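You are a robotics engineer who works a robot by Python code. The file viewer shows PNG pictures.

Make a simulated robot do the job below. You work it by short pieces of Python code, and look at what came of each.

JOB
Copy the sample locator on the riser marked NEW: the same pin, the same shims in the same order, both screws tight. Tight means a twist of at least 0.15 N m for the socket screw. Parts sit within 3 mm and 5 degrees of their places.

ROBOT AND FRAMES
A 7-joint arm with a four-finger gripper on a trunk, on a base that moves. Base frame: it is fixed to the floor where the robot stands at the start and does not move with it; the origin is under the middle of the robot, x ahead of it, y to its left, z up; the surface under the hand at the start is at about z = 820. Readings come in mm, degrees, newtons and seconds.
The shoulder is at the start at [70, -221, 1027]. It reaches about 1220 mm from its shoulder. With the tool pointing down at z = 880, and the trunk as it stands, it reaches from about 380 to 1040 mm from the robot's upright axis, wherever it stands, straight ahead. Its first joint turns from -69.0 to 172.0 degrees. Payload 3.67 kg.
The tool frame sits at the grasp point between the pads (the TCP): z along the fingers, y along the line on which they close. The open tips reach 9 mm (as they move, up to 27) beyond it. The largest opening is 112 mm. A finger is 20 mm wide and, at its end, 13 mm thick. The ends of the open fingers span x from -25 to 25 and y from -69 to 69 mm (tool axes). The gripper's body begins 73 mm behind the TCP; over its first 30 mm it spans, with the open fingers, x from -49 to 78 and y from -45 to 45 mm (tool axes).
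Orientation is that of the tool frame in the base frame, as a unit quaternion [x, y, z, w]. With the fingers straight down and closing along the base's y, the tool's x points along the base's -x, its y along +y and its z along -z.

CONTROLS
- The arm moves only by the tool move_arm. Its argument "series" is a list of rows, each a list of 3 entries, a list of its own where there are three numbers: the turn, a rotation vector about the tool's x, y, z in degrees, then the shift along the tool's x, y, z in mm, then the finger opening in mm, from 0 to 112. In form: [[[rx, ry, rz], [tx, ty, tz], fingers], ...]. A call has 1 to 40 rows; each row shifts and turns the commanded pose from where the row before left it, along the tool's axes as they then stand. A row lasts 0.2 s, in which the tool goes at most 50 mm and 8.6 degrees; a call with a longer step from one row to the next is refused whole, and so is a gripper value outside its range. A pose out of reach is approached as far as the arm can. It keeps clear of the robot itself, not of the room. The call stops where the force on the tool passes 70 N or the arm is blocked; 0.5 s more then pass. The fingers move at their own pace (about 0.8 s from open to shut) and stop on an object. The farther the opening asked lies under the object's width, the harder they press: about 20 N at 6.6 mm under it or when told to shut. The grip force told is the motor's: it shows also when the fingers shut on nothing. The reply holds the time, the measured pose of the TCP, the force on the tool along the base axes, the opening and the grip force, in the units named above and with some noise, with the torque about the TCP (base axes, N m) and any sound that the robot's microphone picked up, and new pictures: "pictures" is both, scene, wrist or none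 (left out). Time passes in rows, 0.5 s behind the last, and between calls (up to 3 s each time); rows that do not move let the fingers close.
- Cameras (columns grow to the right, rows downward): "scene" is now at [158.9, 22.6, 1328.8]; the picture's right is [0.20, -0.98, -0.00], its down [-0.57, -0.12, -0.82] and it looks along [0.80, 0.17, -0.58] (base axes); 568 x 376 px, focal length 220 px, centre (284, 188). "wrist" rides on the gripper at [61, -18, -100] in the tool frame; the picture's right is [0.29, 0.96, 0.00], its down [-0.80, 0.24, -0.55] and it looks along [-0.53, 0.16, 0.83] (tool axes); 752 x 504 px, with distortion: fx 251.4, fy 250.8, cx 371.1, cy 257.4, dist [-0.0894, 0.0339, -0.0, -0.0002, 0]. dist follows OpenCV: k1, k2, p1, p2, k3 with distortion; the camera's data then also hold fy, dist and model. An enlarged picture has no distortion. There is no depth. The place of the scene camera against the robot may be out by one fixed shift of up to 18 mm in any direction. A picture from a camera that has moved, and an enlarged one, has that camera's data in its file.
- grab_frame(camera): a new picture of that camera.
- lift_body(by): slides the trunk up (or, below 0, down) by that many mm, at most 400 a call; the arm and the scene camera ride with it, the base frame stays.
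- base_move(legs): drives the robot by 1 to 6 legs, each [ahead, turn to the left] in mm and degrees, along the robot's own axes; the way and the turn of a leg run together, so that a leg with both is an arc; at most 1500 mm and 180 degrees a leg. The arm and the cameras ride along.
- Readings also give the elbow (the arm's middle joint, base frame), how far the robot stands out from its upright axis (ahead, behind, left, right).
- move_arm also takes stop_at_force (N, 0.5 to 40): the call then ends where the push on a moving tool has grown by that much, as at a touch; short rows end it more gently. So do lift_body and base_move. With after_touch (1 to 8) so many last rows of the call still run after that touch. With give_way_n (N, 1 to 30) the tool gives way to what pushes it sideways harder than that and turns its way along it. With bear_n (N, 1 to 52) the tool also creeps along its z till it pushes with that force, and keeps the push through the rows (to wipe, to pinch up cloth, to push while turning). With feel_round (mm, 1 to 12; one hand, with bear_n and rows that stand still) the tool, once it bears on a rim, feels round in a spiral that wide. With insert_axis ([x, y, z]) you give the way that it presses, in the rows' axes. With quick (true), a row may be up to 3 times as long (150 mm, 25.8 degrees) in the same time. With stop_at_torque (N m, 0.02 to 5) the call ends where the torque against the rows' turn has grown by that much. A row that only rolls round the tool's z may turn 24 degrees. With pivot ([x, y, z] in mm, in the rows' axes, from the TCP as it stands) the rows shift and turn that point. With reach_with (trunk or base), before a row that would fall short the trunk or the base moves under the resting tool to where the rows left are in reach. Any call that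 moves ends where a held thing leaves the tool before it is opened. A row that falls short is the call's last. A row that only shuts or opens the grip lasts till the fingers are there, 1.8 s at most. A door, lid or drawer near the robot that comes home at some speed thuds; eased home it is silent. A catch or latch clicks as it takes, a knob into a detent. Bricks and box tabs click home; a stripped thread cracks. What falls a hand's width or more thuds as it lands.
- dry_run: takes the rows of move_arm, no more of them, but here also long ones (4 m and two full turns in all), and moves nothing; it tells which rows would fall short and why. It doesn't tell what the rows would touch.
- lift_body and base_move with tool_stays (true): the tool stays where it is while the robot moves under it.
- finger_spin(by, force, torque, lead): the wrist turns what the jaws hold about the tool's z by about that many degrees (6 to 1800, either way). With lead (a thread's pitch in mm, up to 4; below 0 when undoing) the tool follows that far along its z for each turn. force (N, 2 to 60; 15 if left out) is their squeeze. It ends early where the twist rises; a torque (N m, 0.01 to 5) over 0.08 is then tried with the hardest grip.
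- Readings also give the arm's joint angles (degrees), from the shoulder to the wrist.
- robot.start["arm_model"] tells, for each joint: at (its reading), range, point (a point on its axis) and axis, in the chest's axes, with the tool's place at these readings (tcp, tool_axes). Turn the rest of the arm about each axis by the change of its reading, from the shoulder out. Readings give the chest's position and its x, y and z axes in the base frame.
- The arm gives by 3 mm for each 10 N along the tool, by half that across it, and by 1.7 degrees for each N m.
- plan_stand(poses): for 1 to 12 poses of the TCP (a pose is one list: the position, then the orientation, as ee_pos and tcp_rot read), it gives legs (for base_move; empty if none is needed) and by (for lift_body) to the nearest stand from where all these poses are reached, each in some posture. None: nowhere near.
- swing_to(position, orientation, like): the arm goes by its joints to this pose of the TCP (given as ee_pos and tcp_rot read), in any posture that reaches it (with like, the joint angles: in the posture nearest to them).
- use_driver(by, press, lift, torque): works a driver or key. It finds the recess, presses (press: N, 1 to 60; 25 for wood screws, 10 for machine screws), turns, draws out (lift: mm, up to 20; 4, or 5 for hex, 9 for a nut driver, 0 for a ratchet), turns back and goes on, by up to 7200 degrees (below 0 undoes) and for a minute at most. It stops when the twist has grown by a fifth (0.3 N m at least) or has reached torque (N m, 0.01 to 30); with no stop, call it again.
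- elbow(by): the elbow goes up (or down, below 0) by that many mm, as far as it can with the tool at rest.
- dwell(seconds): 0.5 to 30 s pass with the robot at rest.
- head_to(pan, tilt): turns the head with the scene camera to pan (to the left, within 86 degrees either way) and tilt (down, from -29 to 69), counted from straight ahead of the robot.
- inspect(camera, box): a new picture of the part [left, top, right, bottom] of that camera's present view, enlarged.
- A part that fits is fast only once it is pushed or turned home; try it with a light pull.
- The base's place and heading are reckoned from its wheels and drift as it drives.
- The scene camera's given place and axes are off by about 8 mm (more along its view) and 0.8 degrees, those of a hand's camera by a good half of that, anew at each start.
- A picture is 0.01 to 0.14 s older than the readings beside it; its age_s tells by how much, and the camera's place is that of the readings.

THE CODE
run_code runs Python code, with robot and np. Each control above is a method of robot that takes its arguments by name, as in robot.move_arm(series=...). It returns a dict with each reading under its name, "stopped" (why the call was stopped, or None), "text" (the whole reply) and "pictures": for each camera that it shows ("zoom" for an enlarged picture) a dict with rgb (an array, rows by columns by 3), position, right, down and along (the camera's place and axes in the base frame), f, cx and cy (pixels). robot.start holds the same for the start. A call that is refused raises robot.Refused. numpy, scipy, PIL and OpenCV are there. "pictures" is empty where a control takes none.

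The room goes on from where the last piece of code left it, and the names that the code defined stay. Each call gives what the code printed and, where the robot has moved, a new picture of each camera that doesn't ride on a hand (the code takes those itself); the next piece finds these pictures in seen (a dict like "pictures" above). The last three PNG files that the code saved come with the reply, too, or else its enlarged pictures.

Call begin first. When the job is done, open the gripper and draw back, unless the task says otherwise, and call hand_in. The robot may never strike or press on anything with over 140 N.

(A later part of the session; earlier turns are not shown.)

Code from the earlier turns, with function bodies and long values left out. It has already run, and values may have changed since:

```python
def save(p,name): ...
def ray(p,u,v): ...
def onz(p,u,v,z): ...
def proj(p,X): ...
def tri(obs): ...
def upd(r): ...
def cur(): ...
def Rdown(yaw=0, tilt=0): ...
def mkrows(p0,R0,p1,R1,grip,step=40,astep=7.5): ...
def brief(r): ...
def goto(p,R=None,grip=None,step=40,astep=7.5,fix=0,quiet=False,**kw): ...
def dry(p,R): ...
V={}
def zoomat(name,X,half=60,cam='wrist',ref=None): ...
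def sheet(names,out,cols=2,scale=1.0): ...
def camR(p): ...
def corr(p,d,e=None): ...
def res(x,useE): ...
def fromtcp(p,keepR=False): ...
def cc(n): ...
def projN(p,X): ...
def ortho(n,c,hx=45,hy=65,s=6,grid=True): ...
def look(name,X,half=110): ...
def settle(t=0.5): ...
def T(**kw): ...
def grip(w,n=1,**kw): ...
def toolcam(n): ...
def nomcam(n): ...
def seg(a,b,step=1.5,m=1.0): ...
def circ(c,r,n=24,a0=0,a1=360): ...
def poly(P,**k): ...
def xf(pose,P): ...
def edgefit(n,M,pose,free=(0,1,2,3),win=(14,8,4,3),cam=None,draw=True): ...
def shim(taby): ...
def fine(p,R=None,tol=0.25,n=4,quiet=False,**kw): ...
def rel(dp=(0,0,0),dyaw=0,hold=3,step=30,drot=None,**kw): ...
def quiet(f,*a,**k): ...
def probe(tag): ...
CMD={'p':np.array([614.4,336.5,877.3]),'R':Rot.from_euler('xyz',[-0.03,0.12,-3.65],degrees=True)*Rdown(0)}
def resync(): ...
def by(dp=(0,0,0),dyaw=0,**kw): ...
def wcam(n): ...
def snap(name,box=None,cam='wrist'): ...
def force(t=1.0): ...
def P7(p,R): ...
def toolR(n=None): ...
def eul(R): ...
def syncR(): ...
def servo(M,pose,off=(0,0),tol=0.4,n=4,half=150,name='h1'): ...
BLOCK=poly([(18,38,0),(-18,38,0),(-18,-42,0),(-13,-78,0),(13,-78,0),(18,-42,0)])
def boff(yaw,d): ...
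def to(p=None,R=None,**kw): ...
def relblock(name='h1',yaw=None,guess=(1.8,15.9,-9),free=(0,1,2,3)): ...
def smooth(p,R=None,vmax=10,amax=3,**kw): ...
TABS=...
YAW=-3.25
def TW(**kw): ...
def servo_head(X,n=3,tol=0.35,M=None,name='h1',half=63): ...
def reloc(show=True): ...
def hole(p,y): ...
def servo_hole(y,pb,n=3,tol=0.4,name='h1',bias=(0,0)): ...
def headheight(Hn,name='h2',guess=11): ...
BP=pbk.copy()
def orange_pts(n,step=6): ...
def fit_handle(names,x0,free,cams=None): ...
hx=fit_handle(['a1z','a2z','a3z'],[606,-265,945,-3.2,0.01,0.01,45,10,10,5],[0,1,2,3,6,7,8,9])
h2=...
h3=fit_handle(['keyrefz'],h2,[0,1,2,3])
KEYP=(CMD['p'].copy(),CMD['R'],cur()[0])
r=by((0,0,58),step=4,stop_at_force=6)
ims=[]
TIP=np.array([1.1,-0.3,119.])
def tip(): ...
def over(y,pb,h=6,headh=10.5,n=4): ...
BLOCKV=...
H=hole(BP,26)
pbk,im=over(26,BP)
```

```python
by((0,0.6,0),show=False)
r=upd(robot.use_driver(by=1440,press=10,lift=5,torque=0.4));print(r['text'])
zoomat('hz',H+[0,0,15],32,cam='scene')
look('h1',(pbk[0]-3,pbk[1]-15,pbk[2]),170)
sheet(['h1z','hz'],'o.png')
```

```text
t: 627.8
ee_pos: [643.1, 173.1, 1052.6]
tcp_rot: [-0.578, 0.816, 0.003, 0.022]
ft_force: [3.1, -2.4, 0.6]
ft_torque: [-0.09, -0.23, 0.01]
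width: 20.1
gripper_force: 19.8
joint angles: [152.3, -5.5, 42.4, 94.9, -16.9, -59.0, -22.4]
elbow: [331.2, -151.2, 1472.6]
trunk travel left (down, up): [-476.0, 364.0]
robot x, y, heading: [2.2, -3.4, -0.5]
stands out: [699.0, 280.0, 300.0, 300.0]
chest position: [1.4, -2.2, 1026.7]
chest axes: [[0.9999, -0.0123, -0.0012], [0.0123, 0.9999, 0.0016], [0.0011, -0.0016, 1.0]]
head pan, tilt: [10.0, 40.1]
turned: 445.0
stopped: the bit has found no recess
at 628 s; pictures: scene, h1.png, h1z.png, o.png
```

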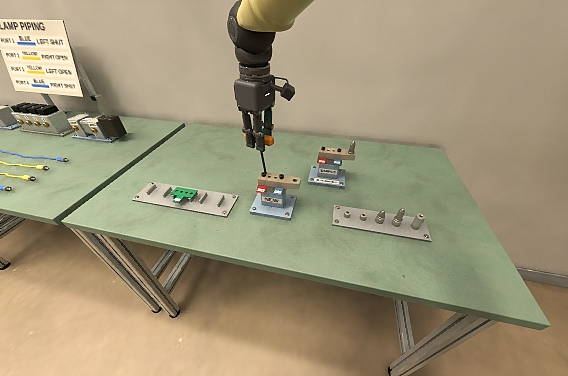

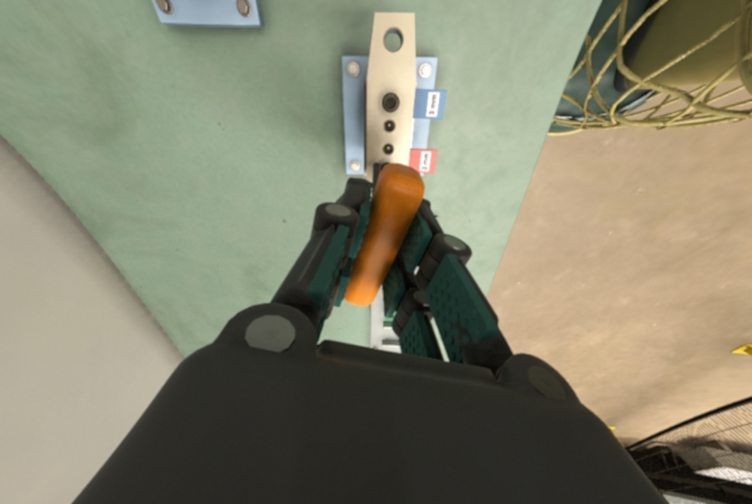

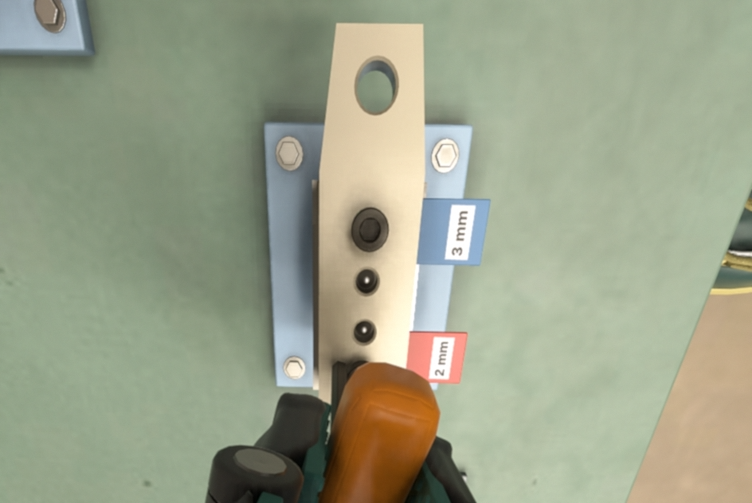

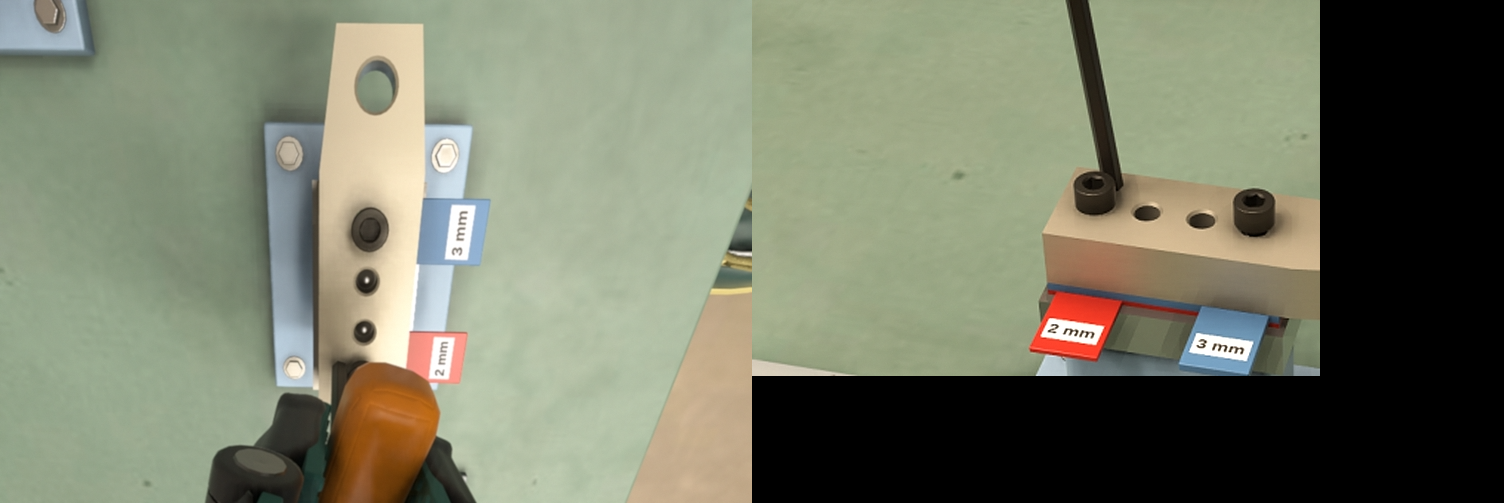

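```python
resync();reloc();syncR();print(eul(CMD['R']))
by((1.5,-0.7,4),step=2)
by((0,0,36),step=6)
smooth((560,-20,1110),Rdown(87),vmax=20)
robot.head_to(pan=-3,tilt=38)
def keycheck():
    ims=[]
    for k,y in enumerate((87,177,87,-3,-93)):
        smooth(CMD['p'],Rdown(y),amax=7.5);settle(0.5)
        if k!=2: ims.append(zoomat(f'kt{k}',CMD['p']+[0,0,-70],48,cam='scene')['rgb']);print(eul(toolR()))
    smooth(CMD['p'],Rdown(YAW),amax=7.5)
    snap('kw',[300,120,450,220])
    sheet(ims,'o.png',scale=1.3)
keycheck()
```

```text
reloc [-0.74 -0.6  -1.02]
[-1.09 -2.42 70.46]
t 629.3 pos [ 641.5  174.1 1055. ] eul [-1.43 -2.22 70.56] F [1.8, 0.2, 0.1] T [-0.01, -0.19, 0.03] w 20.1 gf 19.7 stop None
    mean force: [1.54, -0.14, -0.9]
t 630.9 pos [ 641.7  174.3 1091.8] eul [-1.2  -2.1  70.48] F [0.1, -1.0, -1.2] T [0.0, -0.02, -0.04] w 20.1 gf 19.8 stop None
    mean force: [-0.44, -0.01, -0.51]
t 635.0 pos [ 558.4  -17.8 1109.3] eul [ 0.23  0.57 87.25] F [-0.1, -0.9, -1.1] T [0.03, 0.04, 0.01] w 20.1 gf 20.0 stop None
t 637.4 pos [ 558.2  -17.5 1109.6] eul [ 0.23  0.57 87.25] F [0.0, -0.1, -0.6] T [0.0, 0.0, -0.03] w 20.1 gf 19.6 stop None
[ 0.15  0.52 87.22]
t 642.2 pos [ 559.3  -17.8 1111.3] eul [  0.24  -0.22 176.91] F [-1.0, -0.1, -0.9] T [-0.02, 0.01, -0.01] w 20.1 gf 20.1 stop None
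[  0.15  -0.26 176.96]
t 647.0 pos [ 558.9  -17.5 1111.6] eul [-0.09  0.4  87.24] F [0.0, -0.4, -0.9] T [0.02, -0.02, 0.04] w 20.1 gf 19.9 stop None
t 651.8 pos [ 558.7  -16.7 1110.5] eul [-0.12  0.23 -2.86] F [0.1, 0.7, 0.5] T [0.0, -0.03, 0.0] w 20.1 gf 20.1 stop None
[-0.13  0.14 -2.73]
t 656.6 pos [ 557.9  -19.7 1113.7] eul [  0.08  -0.08 -92.92] F [0.9, -0.6, -0.5] T [0.03, -0.01, -0.02] w 20.1 gf 19.8 stop None
[ -0.07  -0.05 -92.8 ]
t 661.6 pos [ 557.8  -18.8 1111.8] eul [-0.11 -0.   -2.98] F [0.4, 0.0, -1.4] T [0.02, -0.01, 0.04] w 20.1 gf 19.9 stop None
at 662 s; pictures: scene, kt4.png, kw.png, o.png
```

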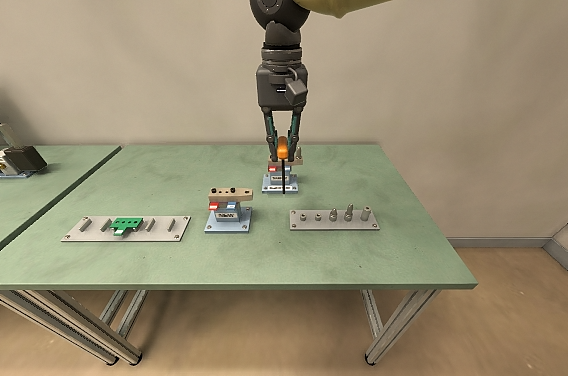

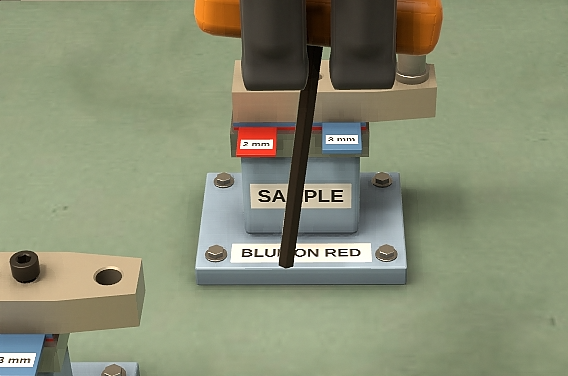

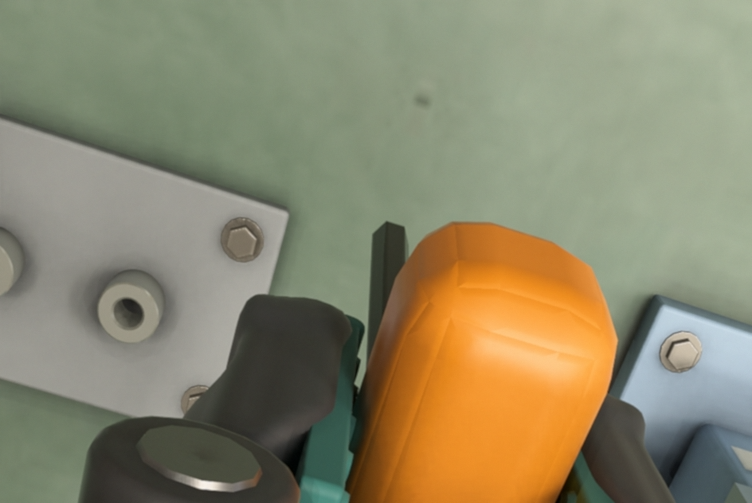

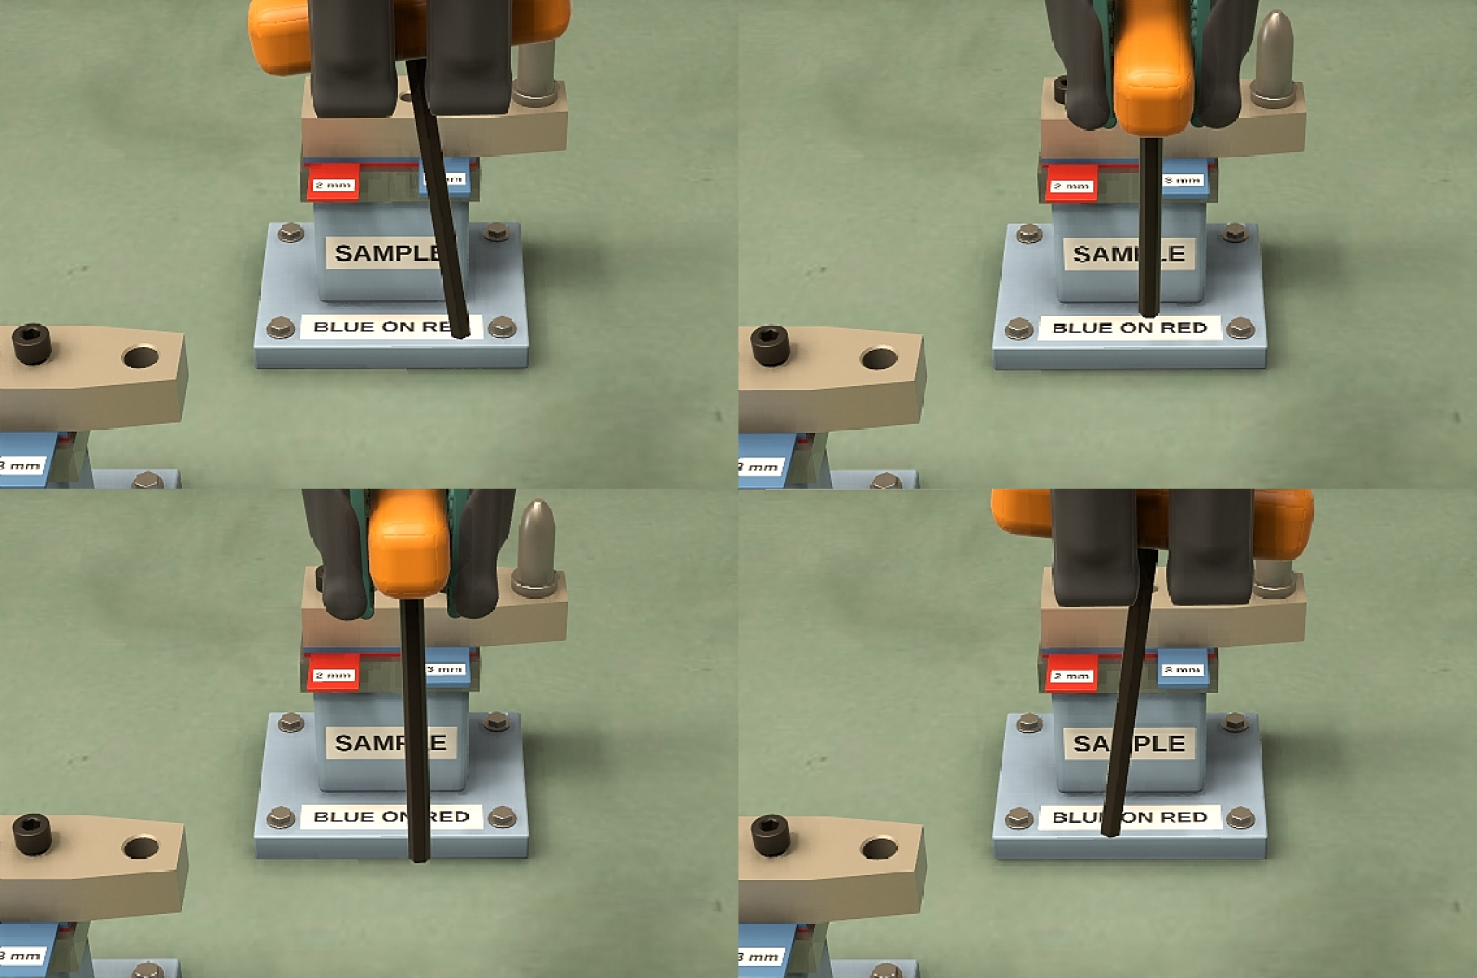

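```python
q=nomcam('kw');o,d=ray(q,389,232)
for z in (115,117,119): print(o+d*(z-o[2])/d[2])
ims=[]
for k,y in enumerate((87,)):
    smooth(CMD['p'],Rdown(y,-7.4),amax=7.5);settle(0.5);print(eul(toolR()))
    p=zoomat(f'kt{k}',CMD['p']+[0,0,-70],48,cam='scene')
    g=p['rgb'].astype(float).sum(2)
    # shaft centre line vs. the true vertical
    pts=[]
    for v in range(100,262,8):
        row=g[v,290:370];m=row<170
        if 8<m.sum()<24: pts.append((290+np.where(m)[0].mean(),v))
    pts=np.array(pts);sl=np.polyfit(pts[:,1],pts[:,0],1)
    X1=onz(p,np.polyval(sl,100),100,1070);a=proj(p,X1);b=proj(p,X1-[0,0,70])
    print('shaft slope',sl[0],'vertical slope',(b[0]-a[0])/(b[1]-a[1]))
smooth(CMD['p'],Rdown(YAW,-7.4),amax=7.5)
```

```text
[ 14.69  -2.78 115.  ]
[ 14.25  -2.61 117.  ]
[ 13.81  -2.44 119.  ]
t 666.0 pos [ 558.3  -17.8 1111.5] eul [ 0.   -7.14 87.32] F [-0.7, 0.5, -1.0] T [0.0, 0.04, 0.03] w 20.1 gf 20.2 stop None
[ 0.09 -7.21 87.15]
shaft slope -0.012549677306316245 vertical slope 0.004502455098999446
t 670.8 pos [ 558.1  -17.6 1111.6] eul [-0.16 -7.34 -2.86] F [0.0, 0.6, -0.9] T [0.01, 0.01, 0.0] w 20.1 gf 19.9 stop None
at 671 s; pictures: scene, kt0.png
```

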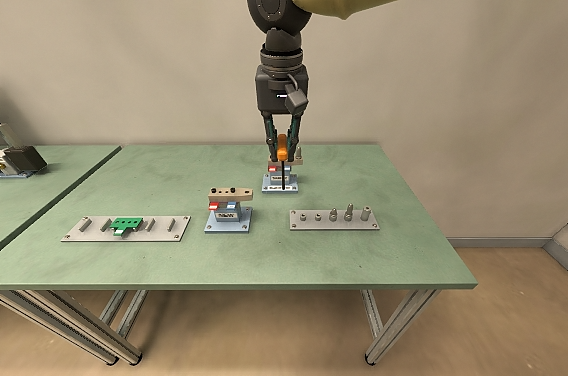

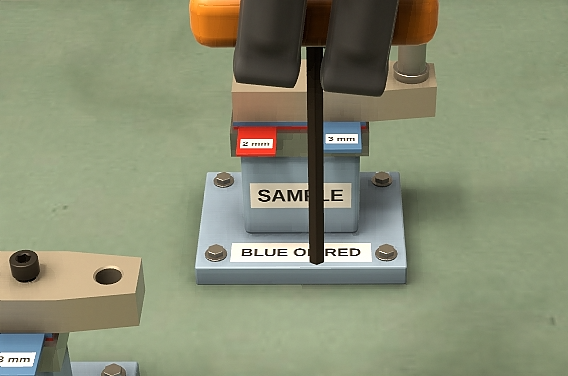

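```python
TIP=np.array([13.4,-2.4,116.5])
robot.head_to(pan=-25,tilt=42)
KH=np.array([607.2,-265.3,874.5])
def tipto(X,**kw):
    return smooth(np.array(X)-CMD['R'].apply(TIP),**kw)
tipto(KH+[0,0,90],vmax=25)
reloc();syncR()
smooth(CMD['p'],Rdown(YAW,-7.4))
tipto(KH+[0,14,14],vmax=10)
look('h1',KH,63)
ph,im=edgefit('h1z',np.vstack([circ((0,0,0),10.5,n=40),circ((0,0,0),4.5,n=20)]),(*KH,0),free=(0,1),win=(25,14,8,4,3))
zoomat('hz',KH+[0,0,8],32,cam='scene')
sheet([im,'hz'],'o.png')
```

```text
t 675.7 pos [ 603.7 -259.3 1085.7] eul [-0.47 -7.47 -3.42] F [0.0, -0.3, -0.1] T [0.0, 0.01, -0.02] w 20.1 gf 20.0 stop None
reloc [-2.9   2.83  2.19]
t 677.0 pos [ 604.1 -259.1 1085.7] eul [-0.04 -7.34 -2.98] F [0.2, 0.1, -1.5] T [0.01, 0.01, -0.02] w 20.1 gf 20.8 stop None
t 680.1 pos [ 608.2 -249.4 1006.5] eul [-0.04 -7.34 -2.98] F [0.0, -0.6, -0.2] T [0.03, 0.01, -0.01] w 20.1 gf 20.0 stop None
h1z pose [ 605.16 -265.56  874.5     0.      0.      0.  ] n 50 / 60 inl 40 med 0.63
at 680 s; pictures: scene, h1z.png, hz.png, o.png
```

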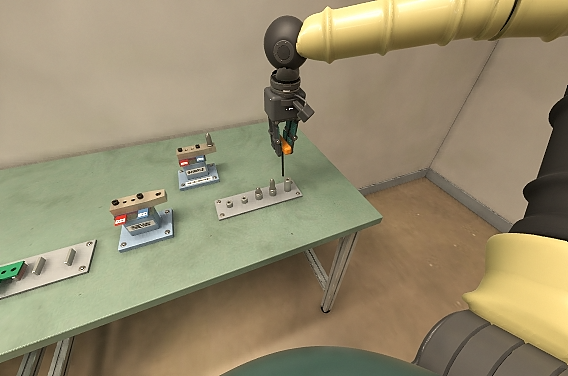

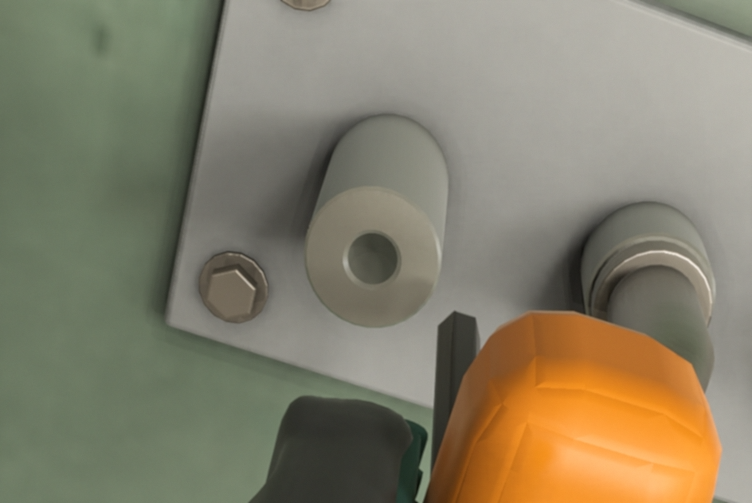

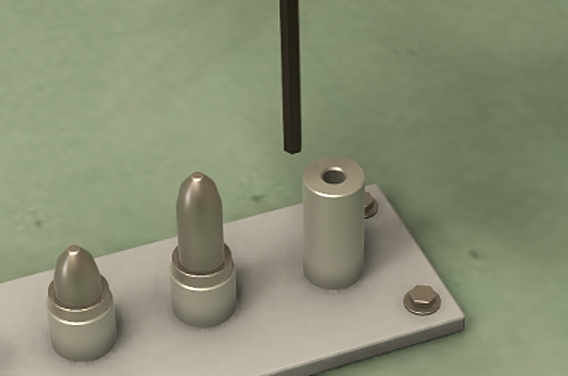

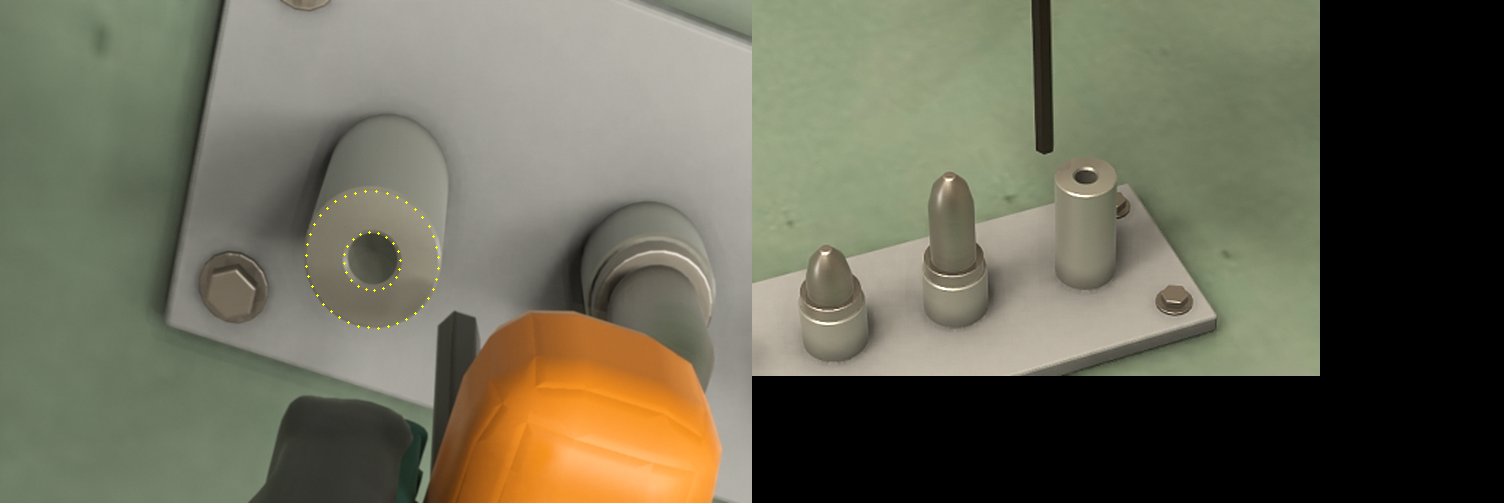

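```python
def relvec(wn,sn,ref_w,ref_s,tip_w,tip_s,zref):
    qw=wcam(wn);qs=dict(V[sn]);Xr=onz(qw,*ref_w,zref)
    o,d=ray(qs,*ref_s);qs['position']=o+(Xr-(o+d*((Xr-o)@d)))
    Xt,e=tri([(qw,*tip_w),(qs,*tip_s)]);print('ref',Xr,'tip',Xt,'tip-ref',Xt-Xr,e,'tip in tool',toolR(wn).inv().apply(Xt-CMD['p']));return Xr,Xt
Xr,Xt=relvec('h1z','hz',(373,257),(333.5,176.5),(457,333),(292.5,150),874.5)
d=Xr+[0,0,3]-Xt
smooth(CMD['p']+[d[0],d[1],0],vmax=4);smooth(CMD['p']+[0,0,d[2]],vmax=3)
look('h1',KH,63)
zoomat('hz',KH+[0,0,8],32,cam='scene')
sheet(['h1z','hz'],'o.png')
```

```text
ref [ 604.37 -265.62  874.5 ] tip [ 606.93 -250.9   889.77] tip-ref [ 2.55 14.72 15.27] [0.13, 0.13] tip in tool [ 13.4   -2.2  115.21]
t 681.8 pos [ 604.9 -263.6 1006.1] eul [-0.04 -7.34 -2.98] F [-0.4, -0.4, -0.8] T [0.01, -0.01, 0.07] w 20.1 gf 20.7 stop None
t 683.7 pos [ 605.2 -262.9  994.9] eul [-0.04 -7.34 -2.98] F [-0.6, -0.1, -1.4] T [-0.02, -0.02, 0.01] w 20.1 gf 20.0 stop None
at 684 s; pictures: scene, h1z.png, hz.png, o.png
```

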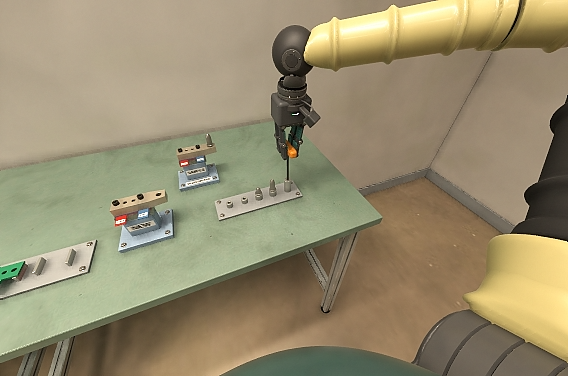

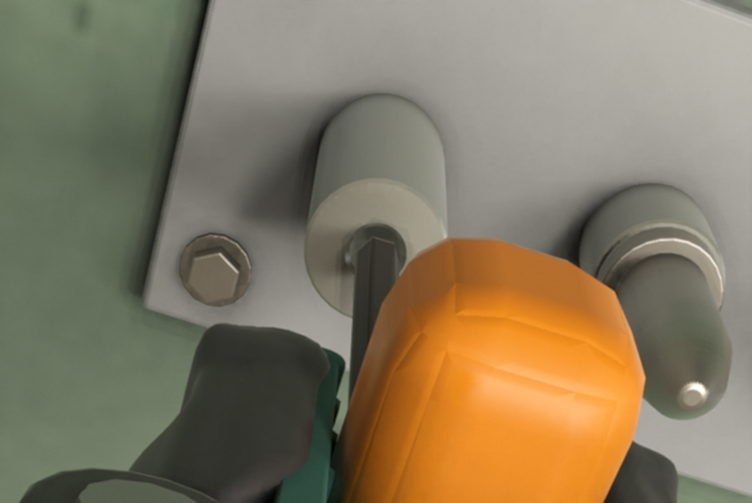

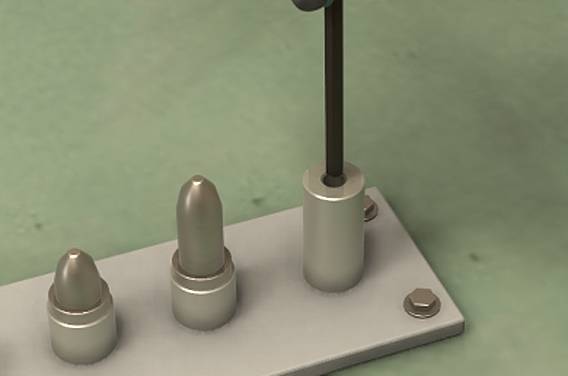

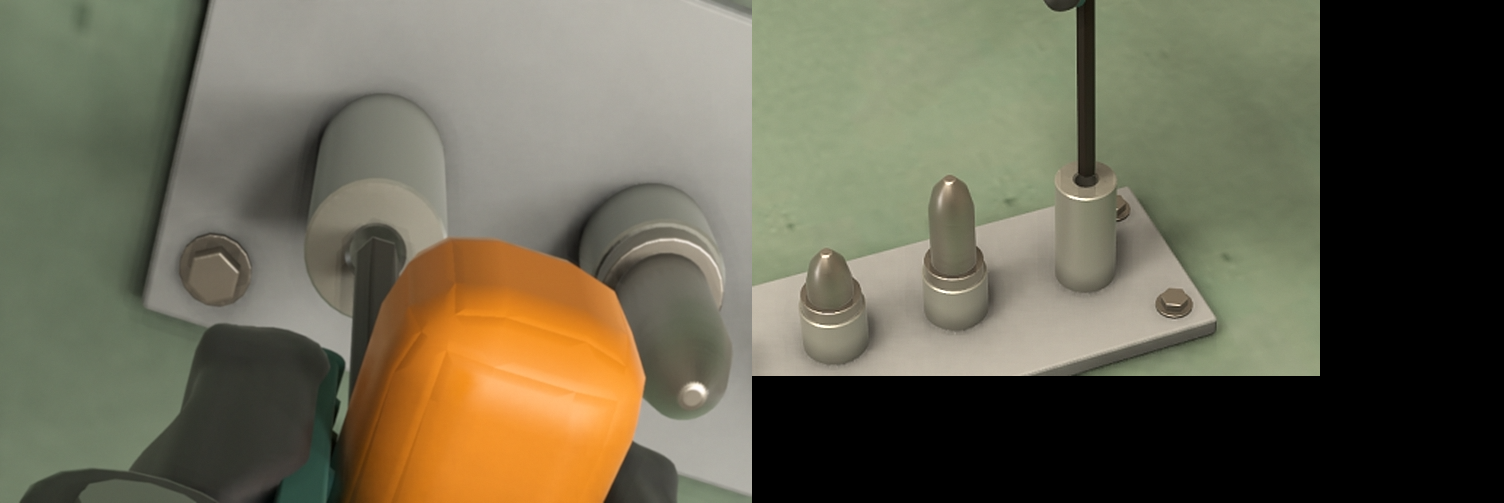

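```python
z0=CMD['p'][2]
r=by((0,-0.3,-20),step=1.5,stop_at_force=4)
if not r['stopped']: r=by((0,-0.5,-30),step=1.5,stop_at_force=4)
force();print('down',z0-CMD['p'][2])
zoomat('hz',KH+[0,0,30],48,cam='scene')
```

```text
t 685.4 pos [ 605.1 -264.5  989. ] eul [-0.03 -7.69 -2.99] F [1.1, -0.4, -1.3] T [-0.01, -0.12, -0.02] w 20.1 gf 20.5 stop stopped in row 6: the force on the tool changed by as much as was asked; the commanded pose now lies on the row's line, as far along as the tool got
mean F [1.22, 0.15, -1.07] T [-0.02, -0.05, 0.01] pos [604.3, -263.2, 990.2]
down 4.48404509649788
at 686 s; pictures: scene, hz.png
```

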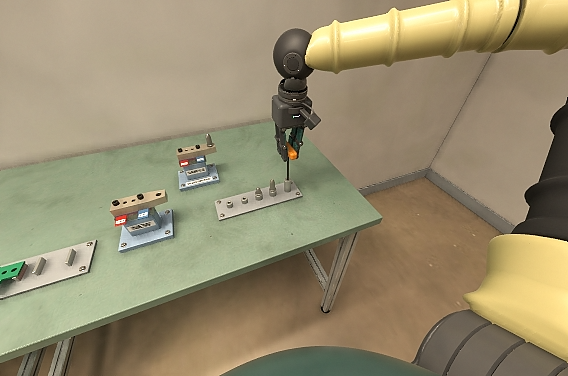

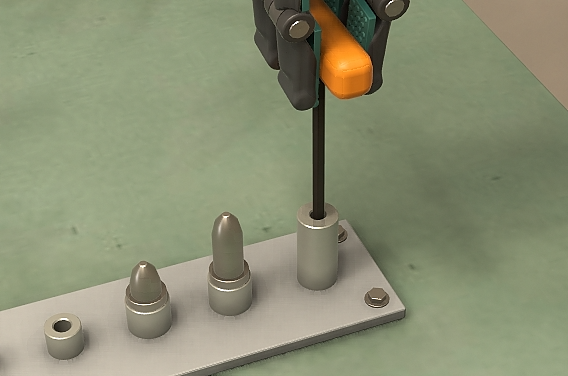

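```python
look('h1',KH,63)
by((0.6,0,0))
for i in range(6):
    r=by((0,-0.15,-10),step=1.5,stop_at_force=4)
    f=force(0.8);print('down',z0-CMD['p'][2])
    if r['stopped']: break
    if np.linalg.norm(f[:2])>0.8: by((*(np.clip(f[:2],-2,2)*0.3),0),show=False)
look('h2',KH,63)
sheet(['h1z','h2z'],'o.png')
```

```text
t 687.1 pos [ 604.3 -263.2  990.2] eul [ 0.19 -7.56 -2.88] F [0.5, 1.4, 0.3] T [-0.01, -0.06, -0.02] w 20.1 gf 20.1 stop None
    mean force: [0.43, 0.21, -0.08]
t 689.1 pos [ 606.2 -262.8  980.9] eul [-0.05 -7.34 -2.87] F [0.7, -1.4, -0.9] T [-0.08, -0.11, -0.01] w 20.1 gf 20.0 stop None
    mean force: [0.56, -0.62, -1.16]
mean F [0.95, -0.84, -0.95] T [-0.11, -0.09, -0.01] pos [606.2, -262.9, 980.9]
down 14.48404509649788
t 692.6 pos [ 606.5 -262.7  970.5] eul [-0.16 -7.34 -2.86] F [1.8, -2.0, -0.6] T [-0.18, -0.13, 0.02] w 20.1 gf 20.4 stop None
    mean force: [1.14, -1.49, -0.39]
mean F [1.2, -1.57, -0.76] T [-0.16, -0.15, -0.01] pos [606.5, -262.7, 970.5]
down 24.48404509649788
t 696.1 pos [ 605.7 -264.1  959.8] eul [ 0.07 -7.22 -2.99] F [0.8, -0.2, -1.5] T [-0.05, -0.01, 0.02] w 20.1 gf 20.2 stop None
    mean force: [0.48, -0.37, -0.5]
mean F [0.01, -0.43, -0.75] T [-0.05, -0.01, -0.02] pos [605.7, -264.1, 959.9]
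down 34.48404509649788
t 698.9 pos [ 606.6 -263.4  950.1] eul [-0.05 -7.34 -2.87] F [1.8, -1.0, -1.2] T [-0.06, -0.1, 0.01] w 20.1 gf 19.9 stop None
    mean force: [1.56, -0.76, -0.36]
mean F [1.3, -1.56, -0.24] T [-0.06, -0.13, -0.01] pos [606.5, -263.4, 950.1]
down 44.48404509649788
t 702.0 pos [ 606.  -265.7  945.6] eul [ 0.18 -7.11 -2.88] F [-0.1, -0.3, 1.7] T [0.04, -0.01, -0.01] w 20.1 gf 19.9 stop stopped in row 6: the force on the tool changed by as much as was asked; the commanded pose now lies on the row's line, as far along as the tool got
mean F [0.24, 0.68, 0.92] T [0.04, 0.02, -0.01] pos [606.0, -265.7, 945.6]
down 47.88404509649786
at 703 s; pictures: scene, h2.png, h2z.png, o.png
```

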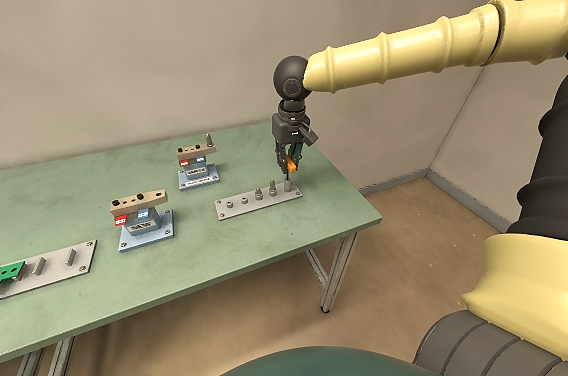

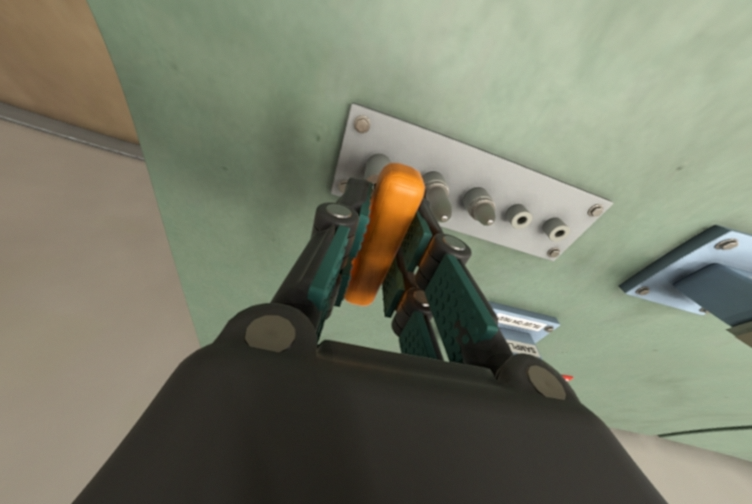

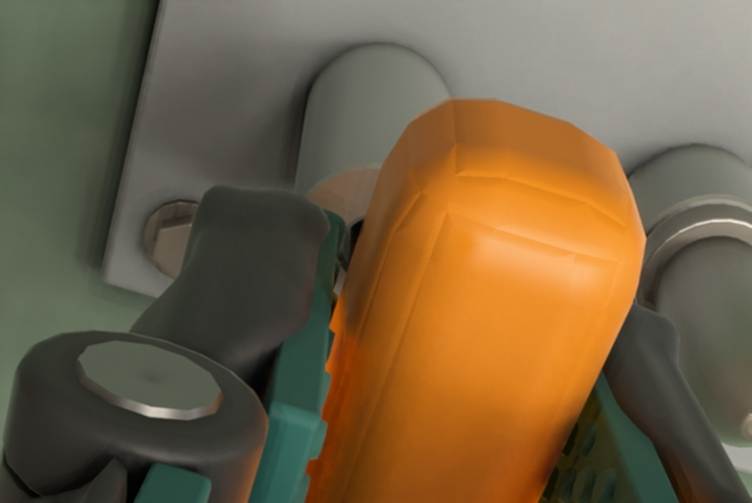

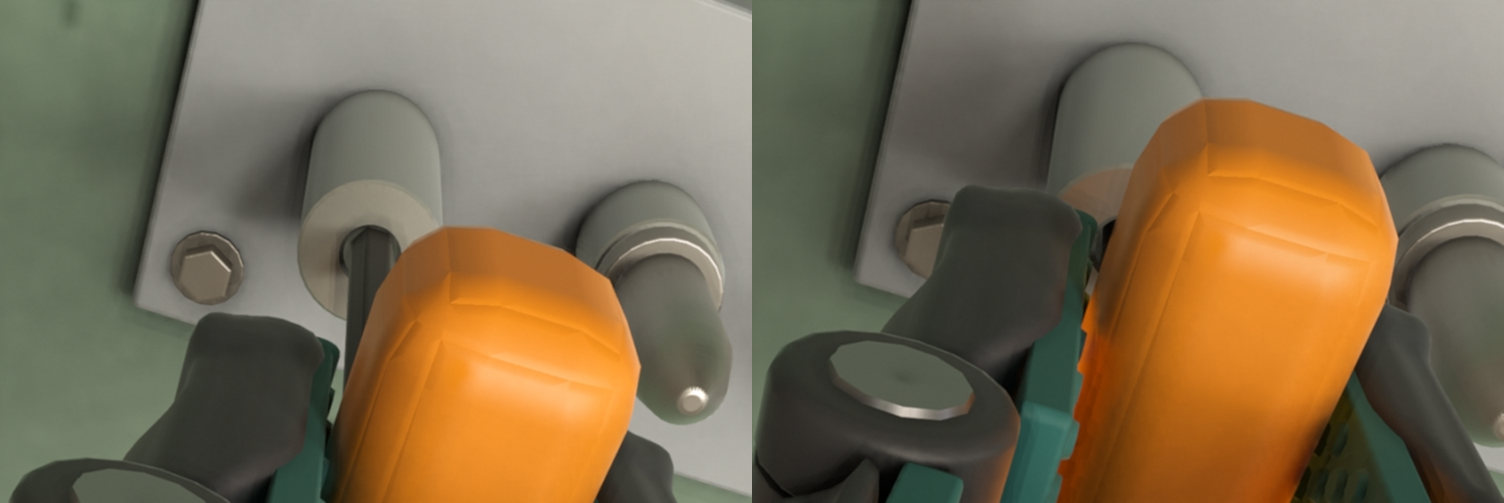

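```python
grip(42,3)
by((0,0,70),step=12)
to((606,-265,1050),Rdown(YAW),show=False)
look('h1',(606,-265,940),130);hk=fit_handle(['h1z'],hx,[0,1,2,3])
robot.head_to(pan=10,tilt=40)
grip(34,1)
H=hole(BP,26)
to((H[0],H[1],1050),show=False);reloc();syncR()
to((H[0],H[1],985),Rdown(YAW),step=12)
pbk,im=servo_hole(26,BP)
im2=headheight(hole(pbk,26))
zoomat('hz',H+[0,0,5],32,cam='scene')
sheet([im,im2,'hz'],'o.png')
```

```text
t 705.6 pos [ 606.  -264.8 1014.8] eul [ 0.3  -7.22 -2.89] F [0.2, 0.6, 0.1] T [0.0, -0.01, -0.01] w 41.9 gf 0.1 stop None
    mean force: [0.02, 0.45, 0.43]
[ 607.65 -266.63  938.87   -2.65    0.01    0.01   42.15    9.62   10.83    6.98] med 0.08 100
reloc [ 0.83 -0.45 -1.9 ]
t 713.6 pos [634.8 169.7 985.7] eul [ 0.22  0.35 -3.44] F [-0.1, 0.2, 0.2] T [0.02, -0.01, -0.01] w 34.0 gf 0.2 stop None
    mean force: [0.22, 0.31, -0.19]
  hole rel [  0.74  -3.01 -49.41] [ 0.2   0.33 -3.31]
  hole rel [  0.36  -0.02 -49.52] [ 0.31  0.23 -3.34]
h2z pose [635.06 164.45 943.67   0.     0.     0.  ] n 40 / 40 inl 30 med 0.5
head over block 8.193866816525428
at 714 s; pictures: scene, h2z.png, hz.png, o.png
```

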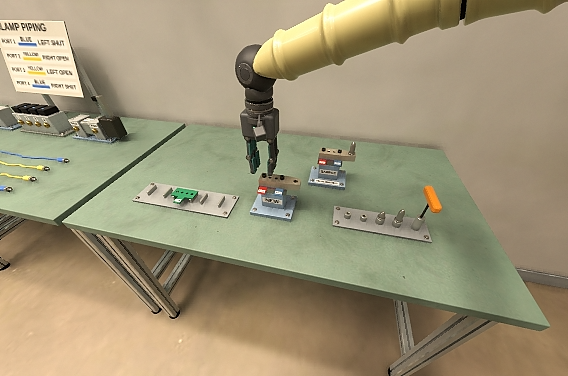

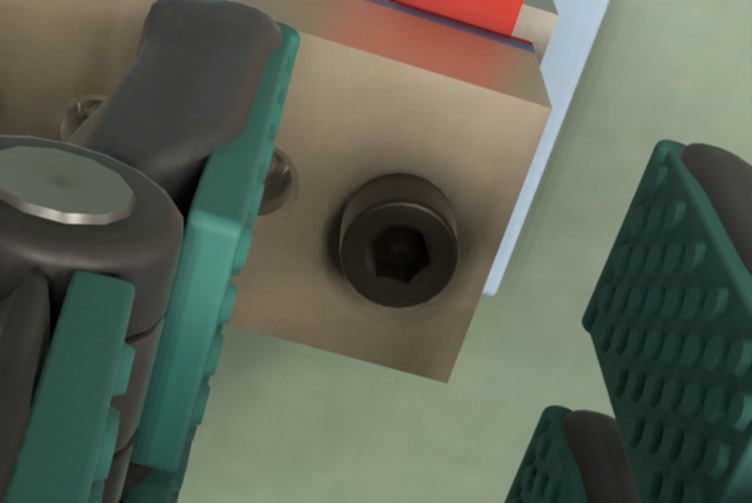

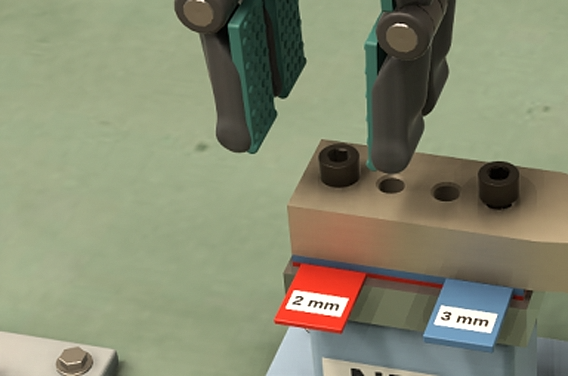

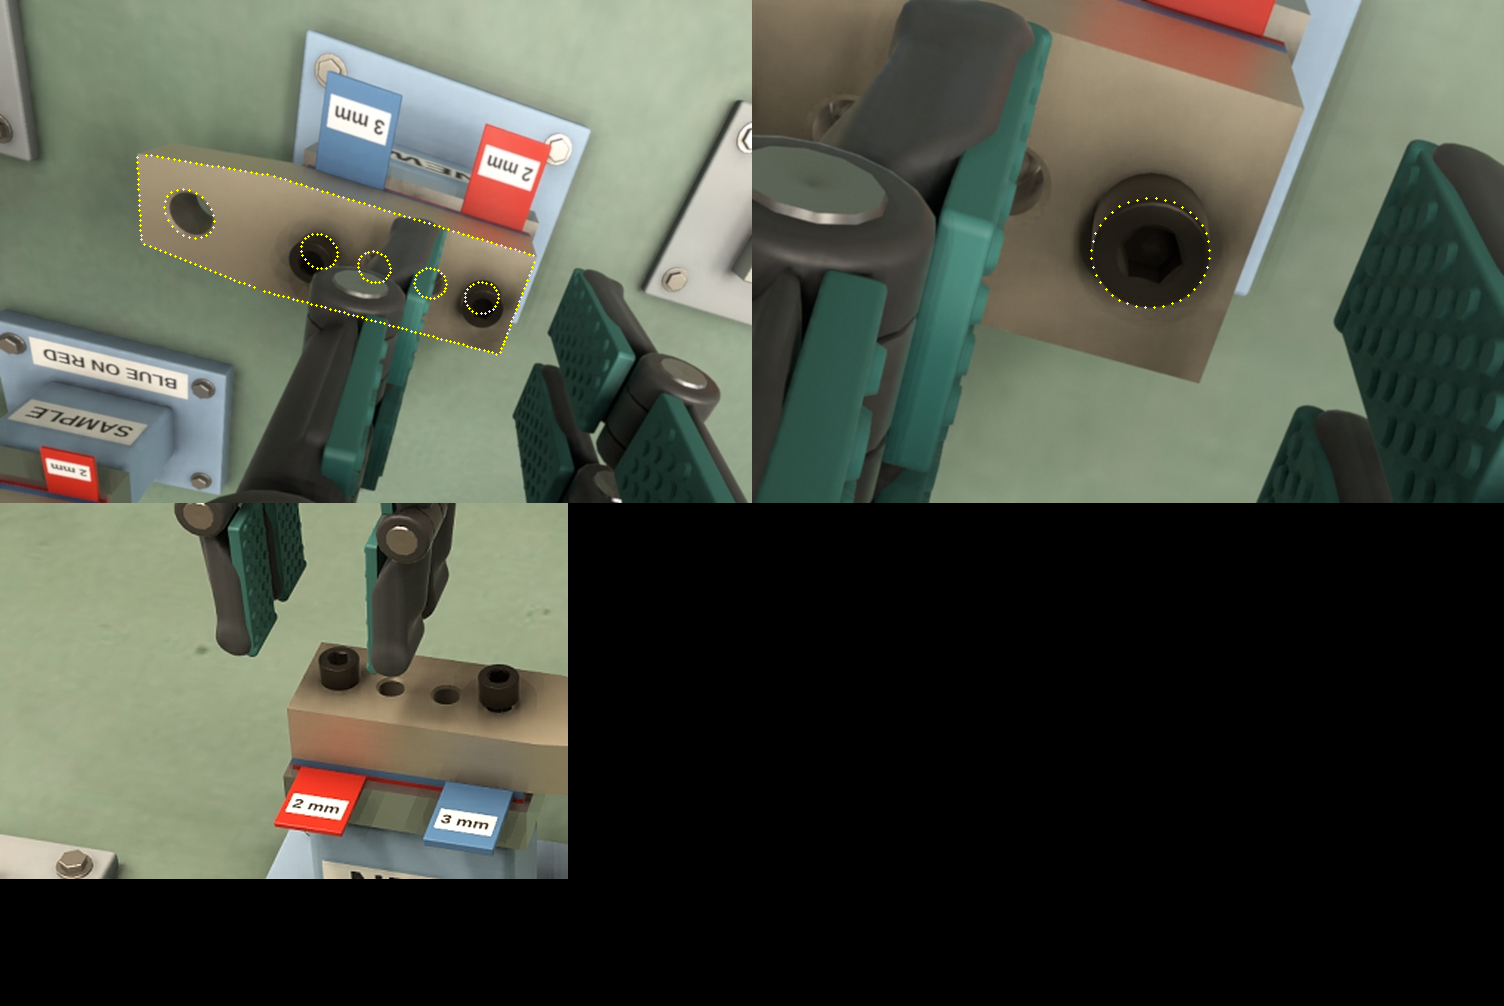

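```python
grip(24,1)
to((*CMD['p'][:2],pbk[2]+28.3),step=4,stop_at_force=4)
pbk,im=servo_hole(26,pbk)
grip(18,1);r=grip(0,1);r=settle(0.5);brief(r)
r=upd(robot.finger_spin(by=600,force=20,lead=0.6,torque=0.25));print(r['text'])
resync();reloc();syncR()
grip(34,2)
by((0,0,20),step=5)
pbk,im=servo_hole(26,pbk,n=1)
im2=headheight(hole(pbk,26),guess=8)
zoomat('hz',H+[0,0,5],32,cam='scene')
sheet([im2,'hz'],'o.png')
```

```text
t 716.7 pos [633.9 164.4 964.5] eul [ 0.22  0.24 -3.32] F [-0.1, 0.0, 0.3] T [0.02, 0.0, 0.02] w 23.9 gf 0.1 stop None
    mean force: [0.03, 0.27, 0.19]
  hole rel [  0.88   0.29 -28.3 ] [ 0.22  0.3  -3.3 ]
  hole rel [ -0.25   0.22 -28.09] [ 0.25  0.26 -3.28]
t 719.1 pos [635.4 165.4 964.2] eul [ 0.33  0.47 -3.21] F [-1.5, 0.2, -0.4] T [0.02, -0.01, 0.01] w 7.5 gf 19.8 stop None
t: 744.5
ee_pos: [636.0, 166.3, 963.1]
tcp_rot: [0.284, 0.959, 0.005, -0.005]
ft_force: [0.2, -0.1, 0.9]
mean force: [0.09, 0.17, 0.13]
ft_torque: [0.02, 0.0, 0.0]
width: 14.1
gripper_force: 0.1
joint angles: [141.8, -1.2, 47.8, 99.1, -31.4, -56.4, 92.1]
elbow: [406.3, -189.7, 1422.7]
trunk travel left (down, up): [-476.0, 364.0]
robot x, y, heading: [2.2, -3.4, -0.5]
stands out: [699.0, 280.0, 300.0, 301.0]
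chest position: [-0.2, 0.2, 1028.3]
chest axes: [[0.9999, -0.0123, -0.0002], [0.0123, 0.9999, 0.0001], [0.0002, -0.0001, 1.0]]
head pan, tilt: [10.0, 39.9]
fingers rolled: 191.0
strokes: 4
stopped: it turns too hard, or the strokes slip, at about 0.22 N m
reloc [-0.82  0.43  0.12]
t 746.6 pos [634.7 165.5 983.7] eul [  0.39   0.71 -32.99] F [-0.1, 0.2, -1.0] T [-0.03, -0.02, 0.01] w 34.1 gf 0.0 stop None
    mean force: [-0.29, -0.3, 0.34]
  hole rel [ -0.57   1.35 -45.35] [  0.51   0.58 -32.83]
h2z pose [634.61 168.08 947.01   0.     0.     0.  ] n 18 / 40 inl 8 med 1.39
head over block 9.13751354533565
at 747 s; pictures: scene, h2z.png, hz.png, o.png
```

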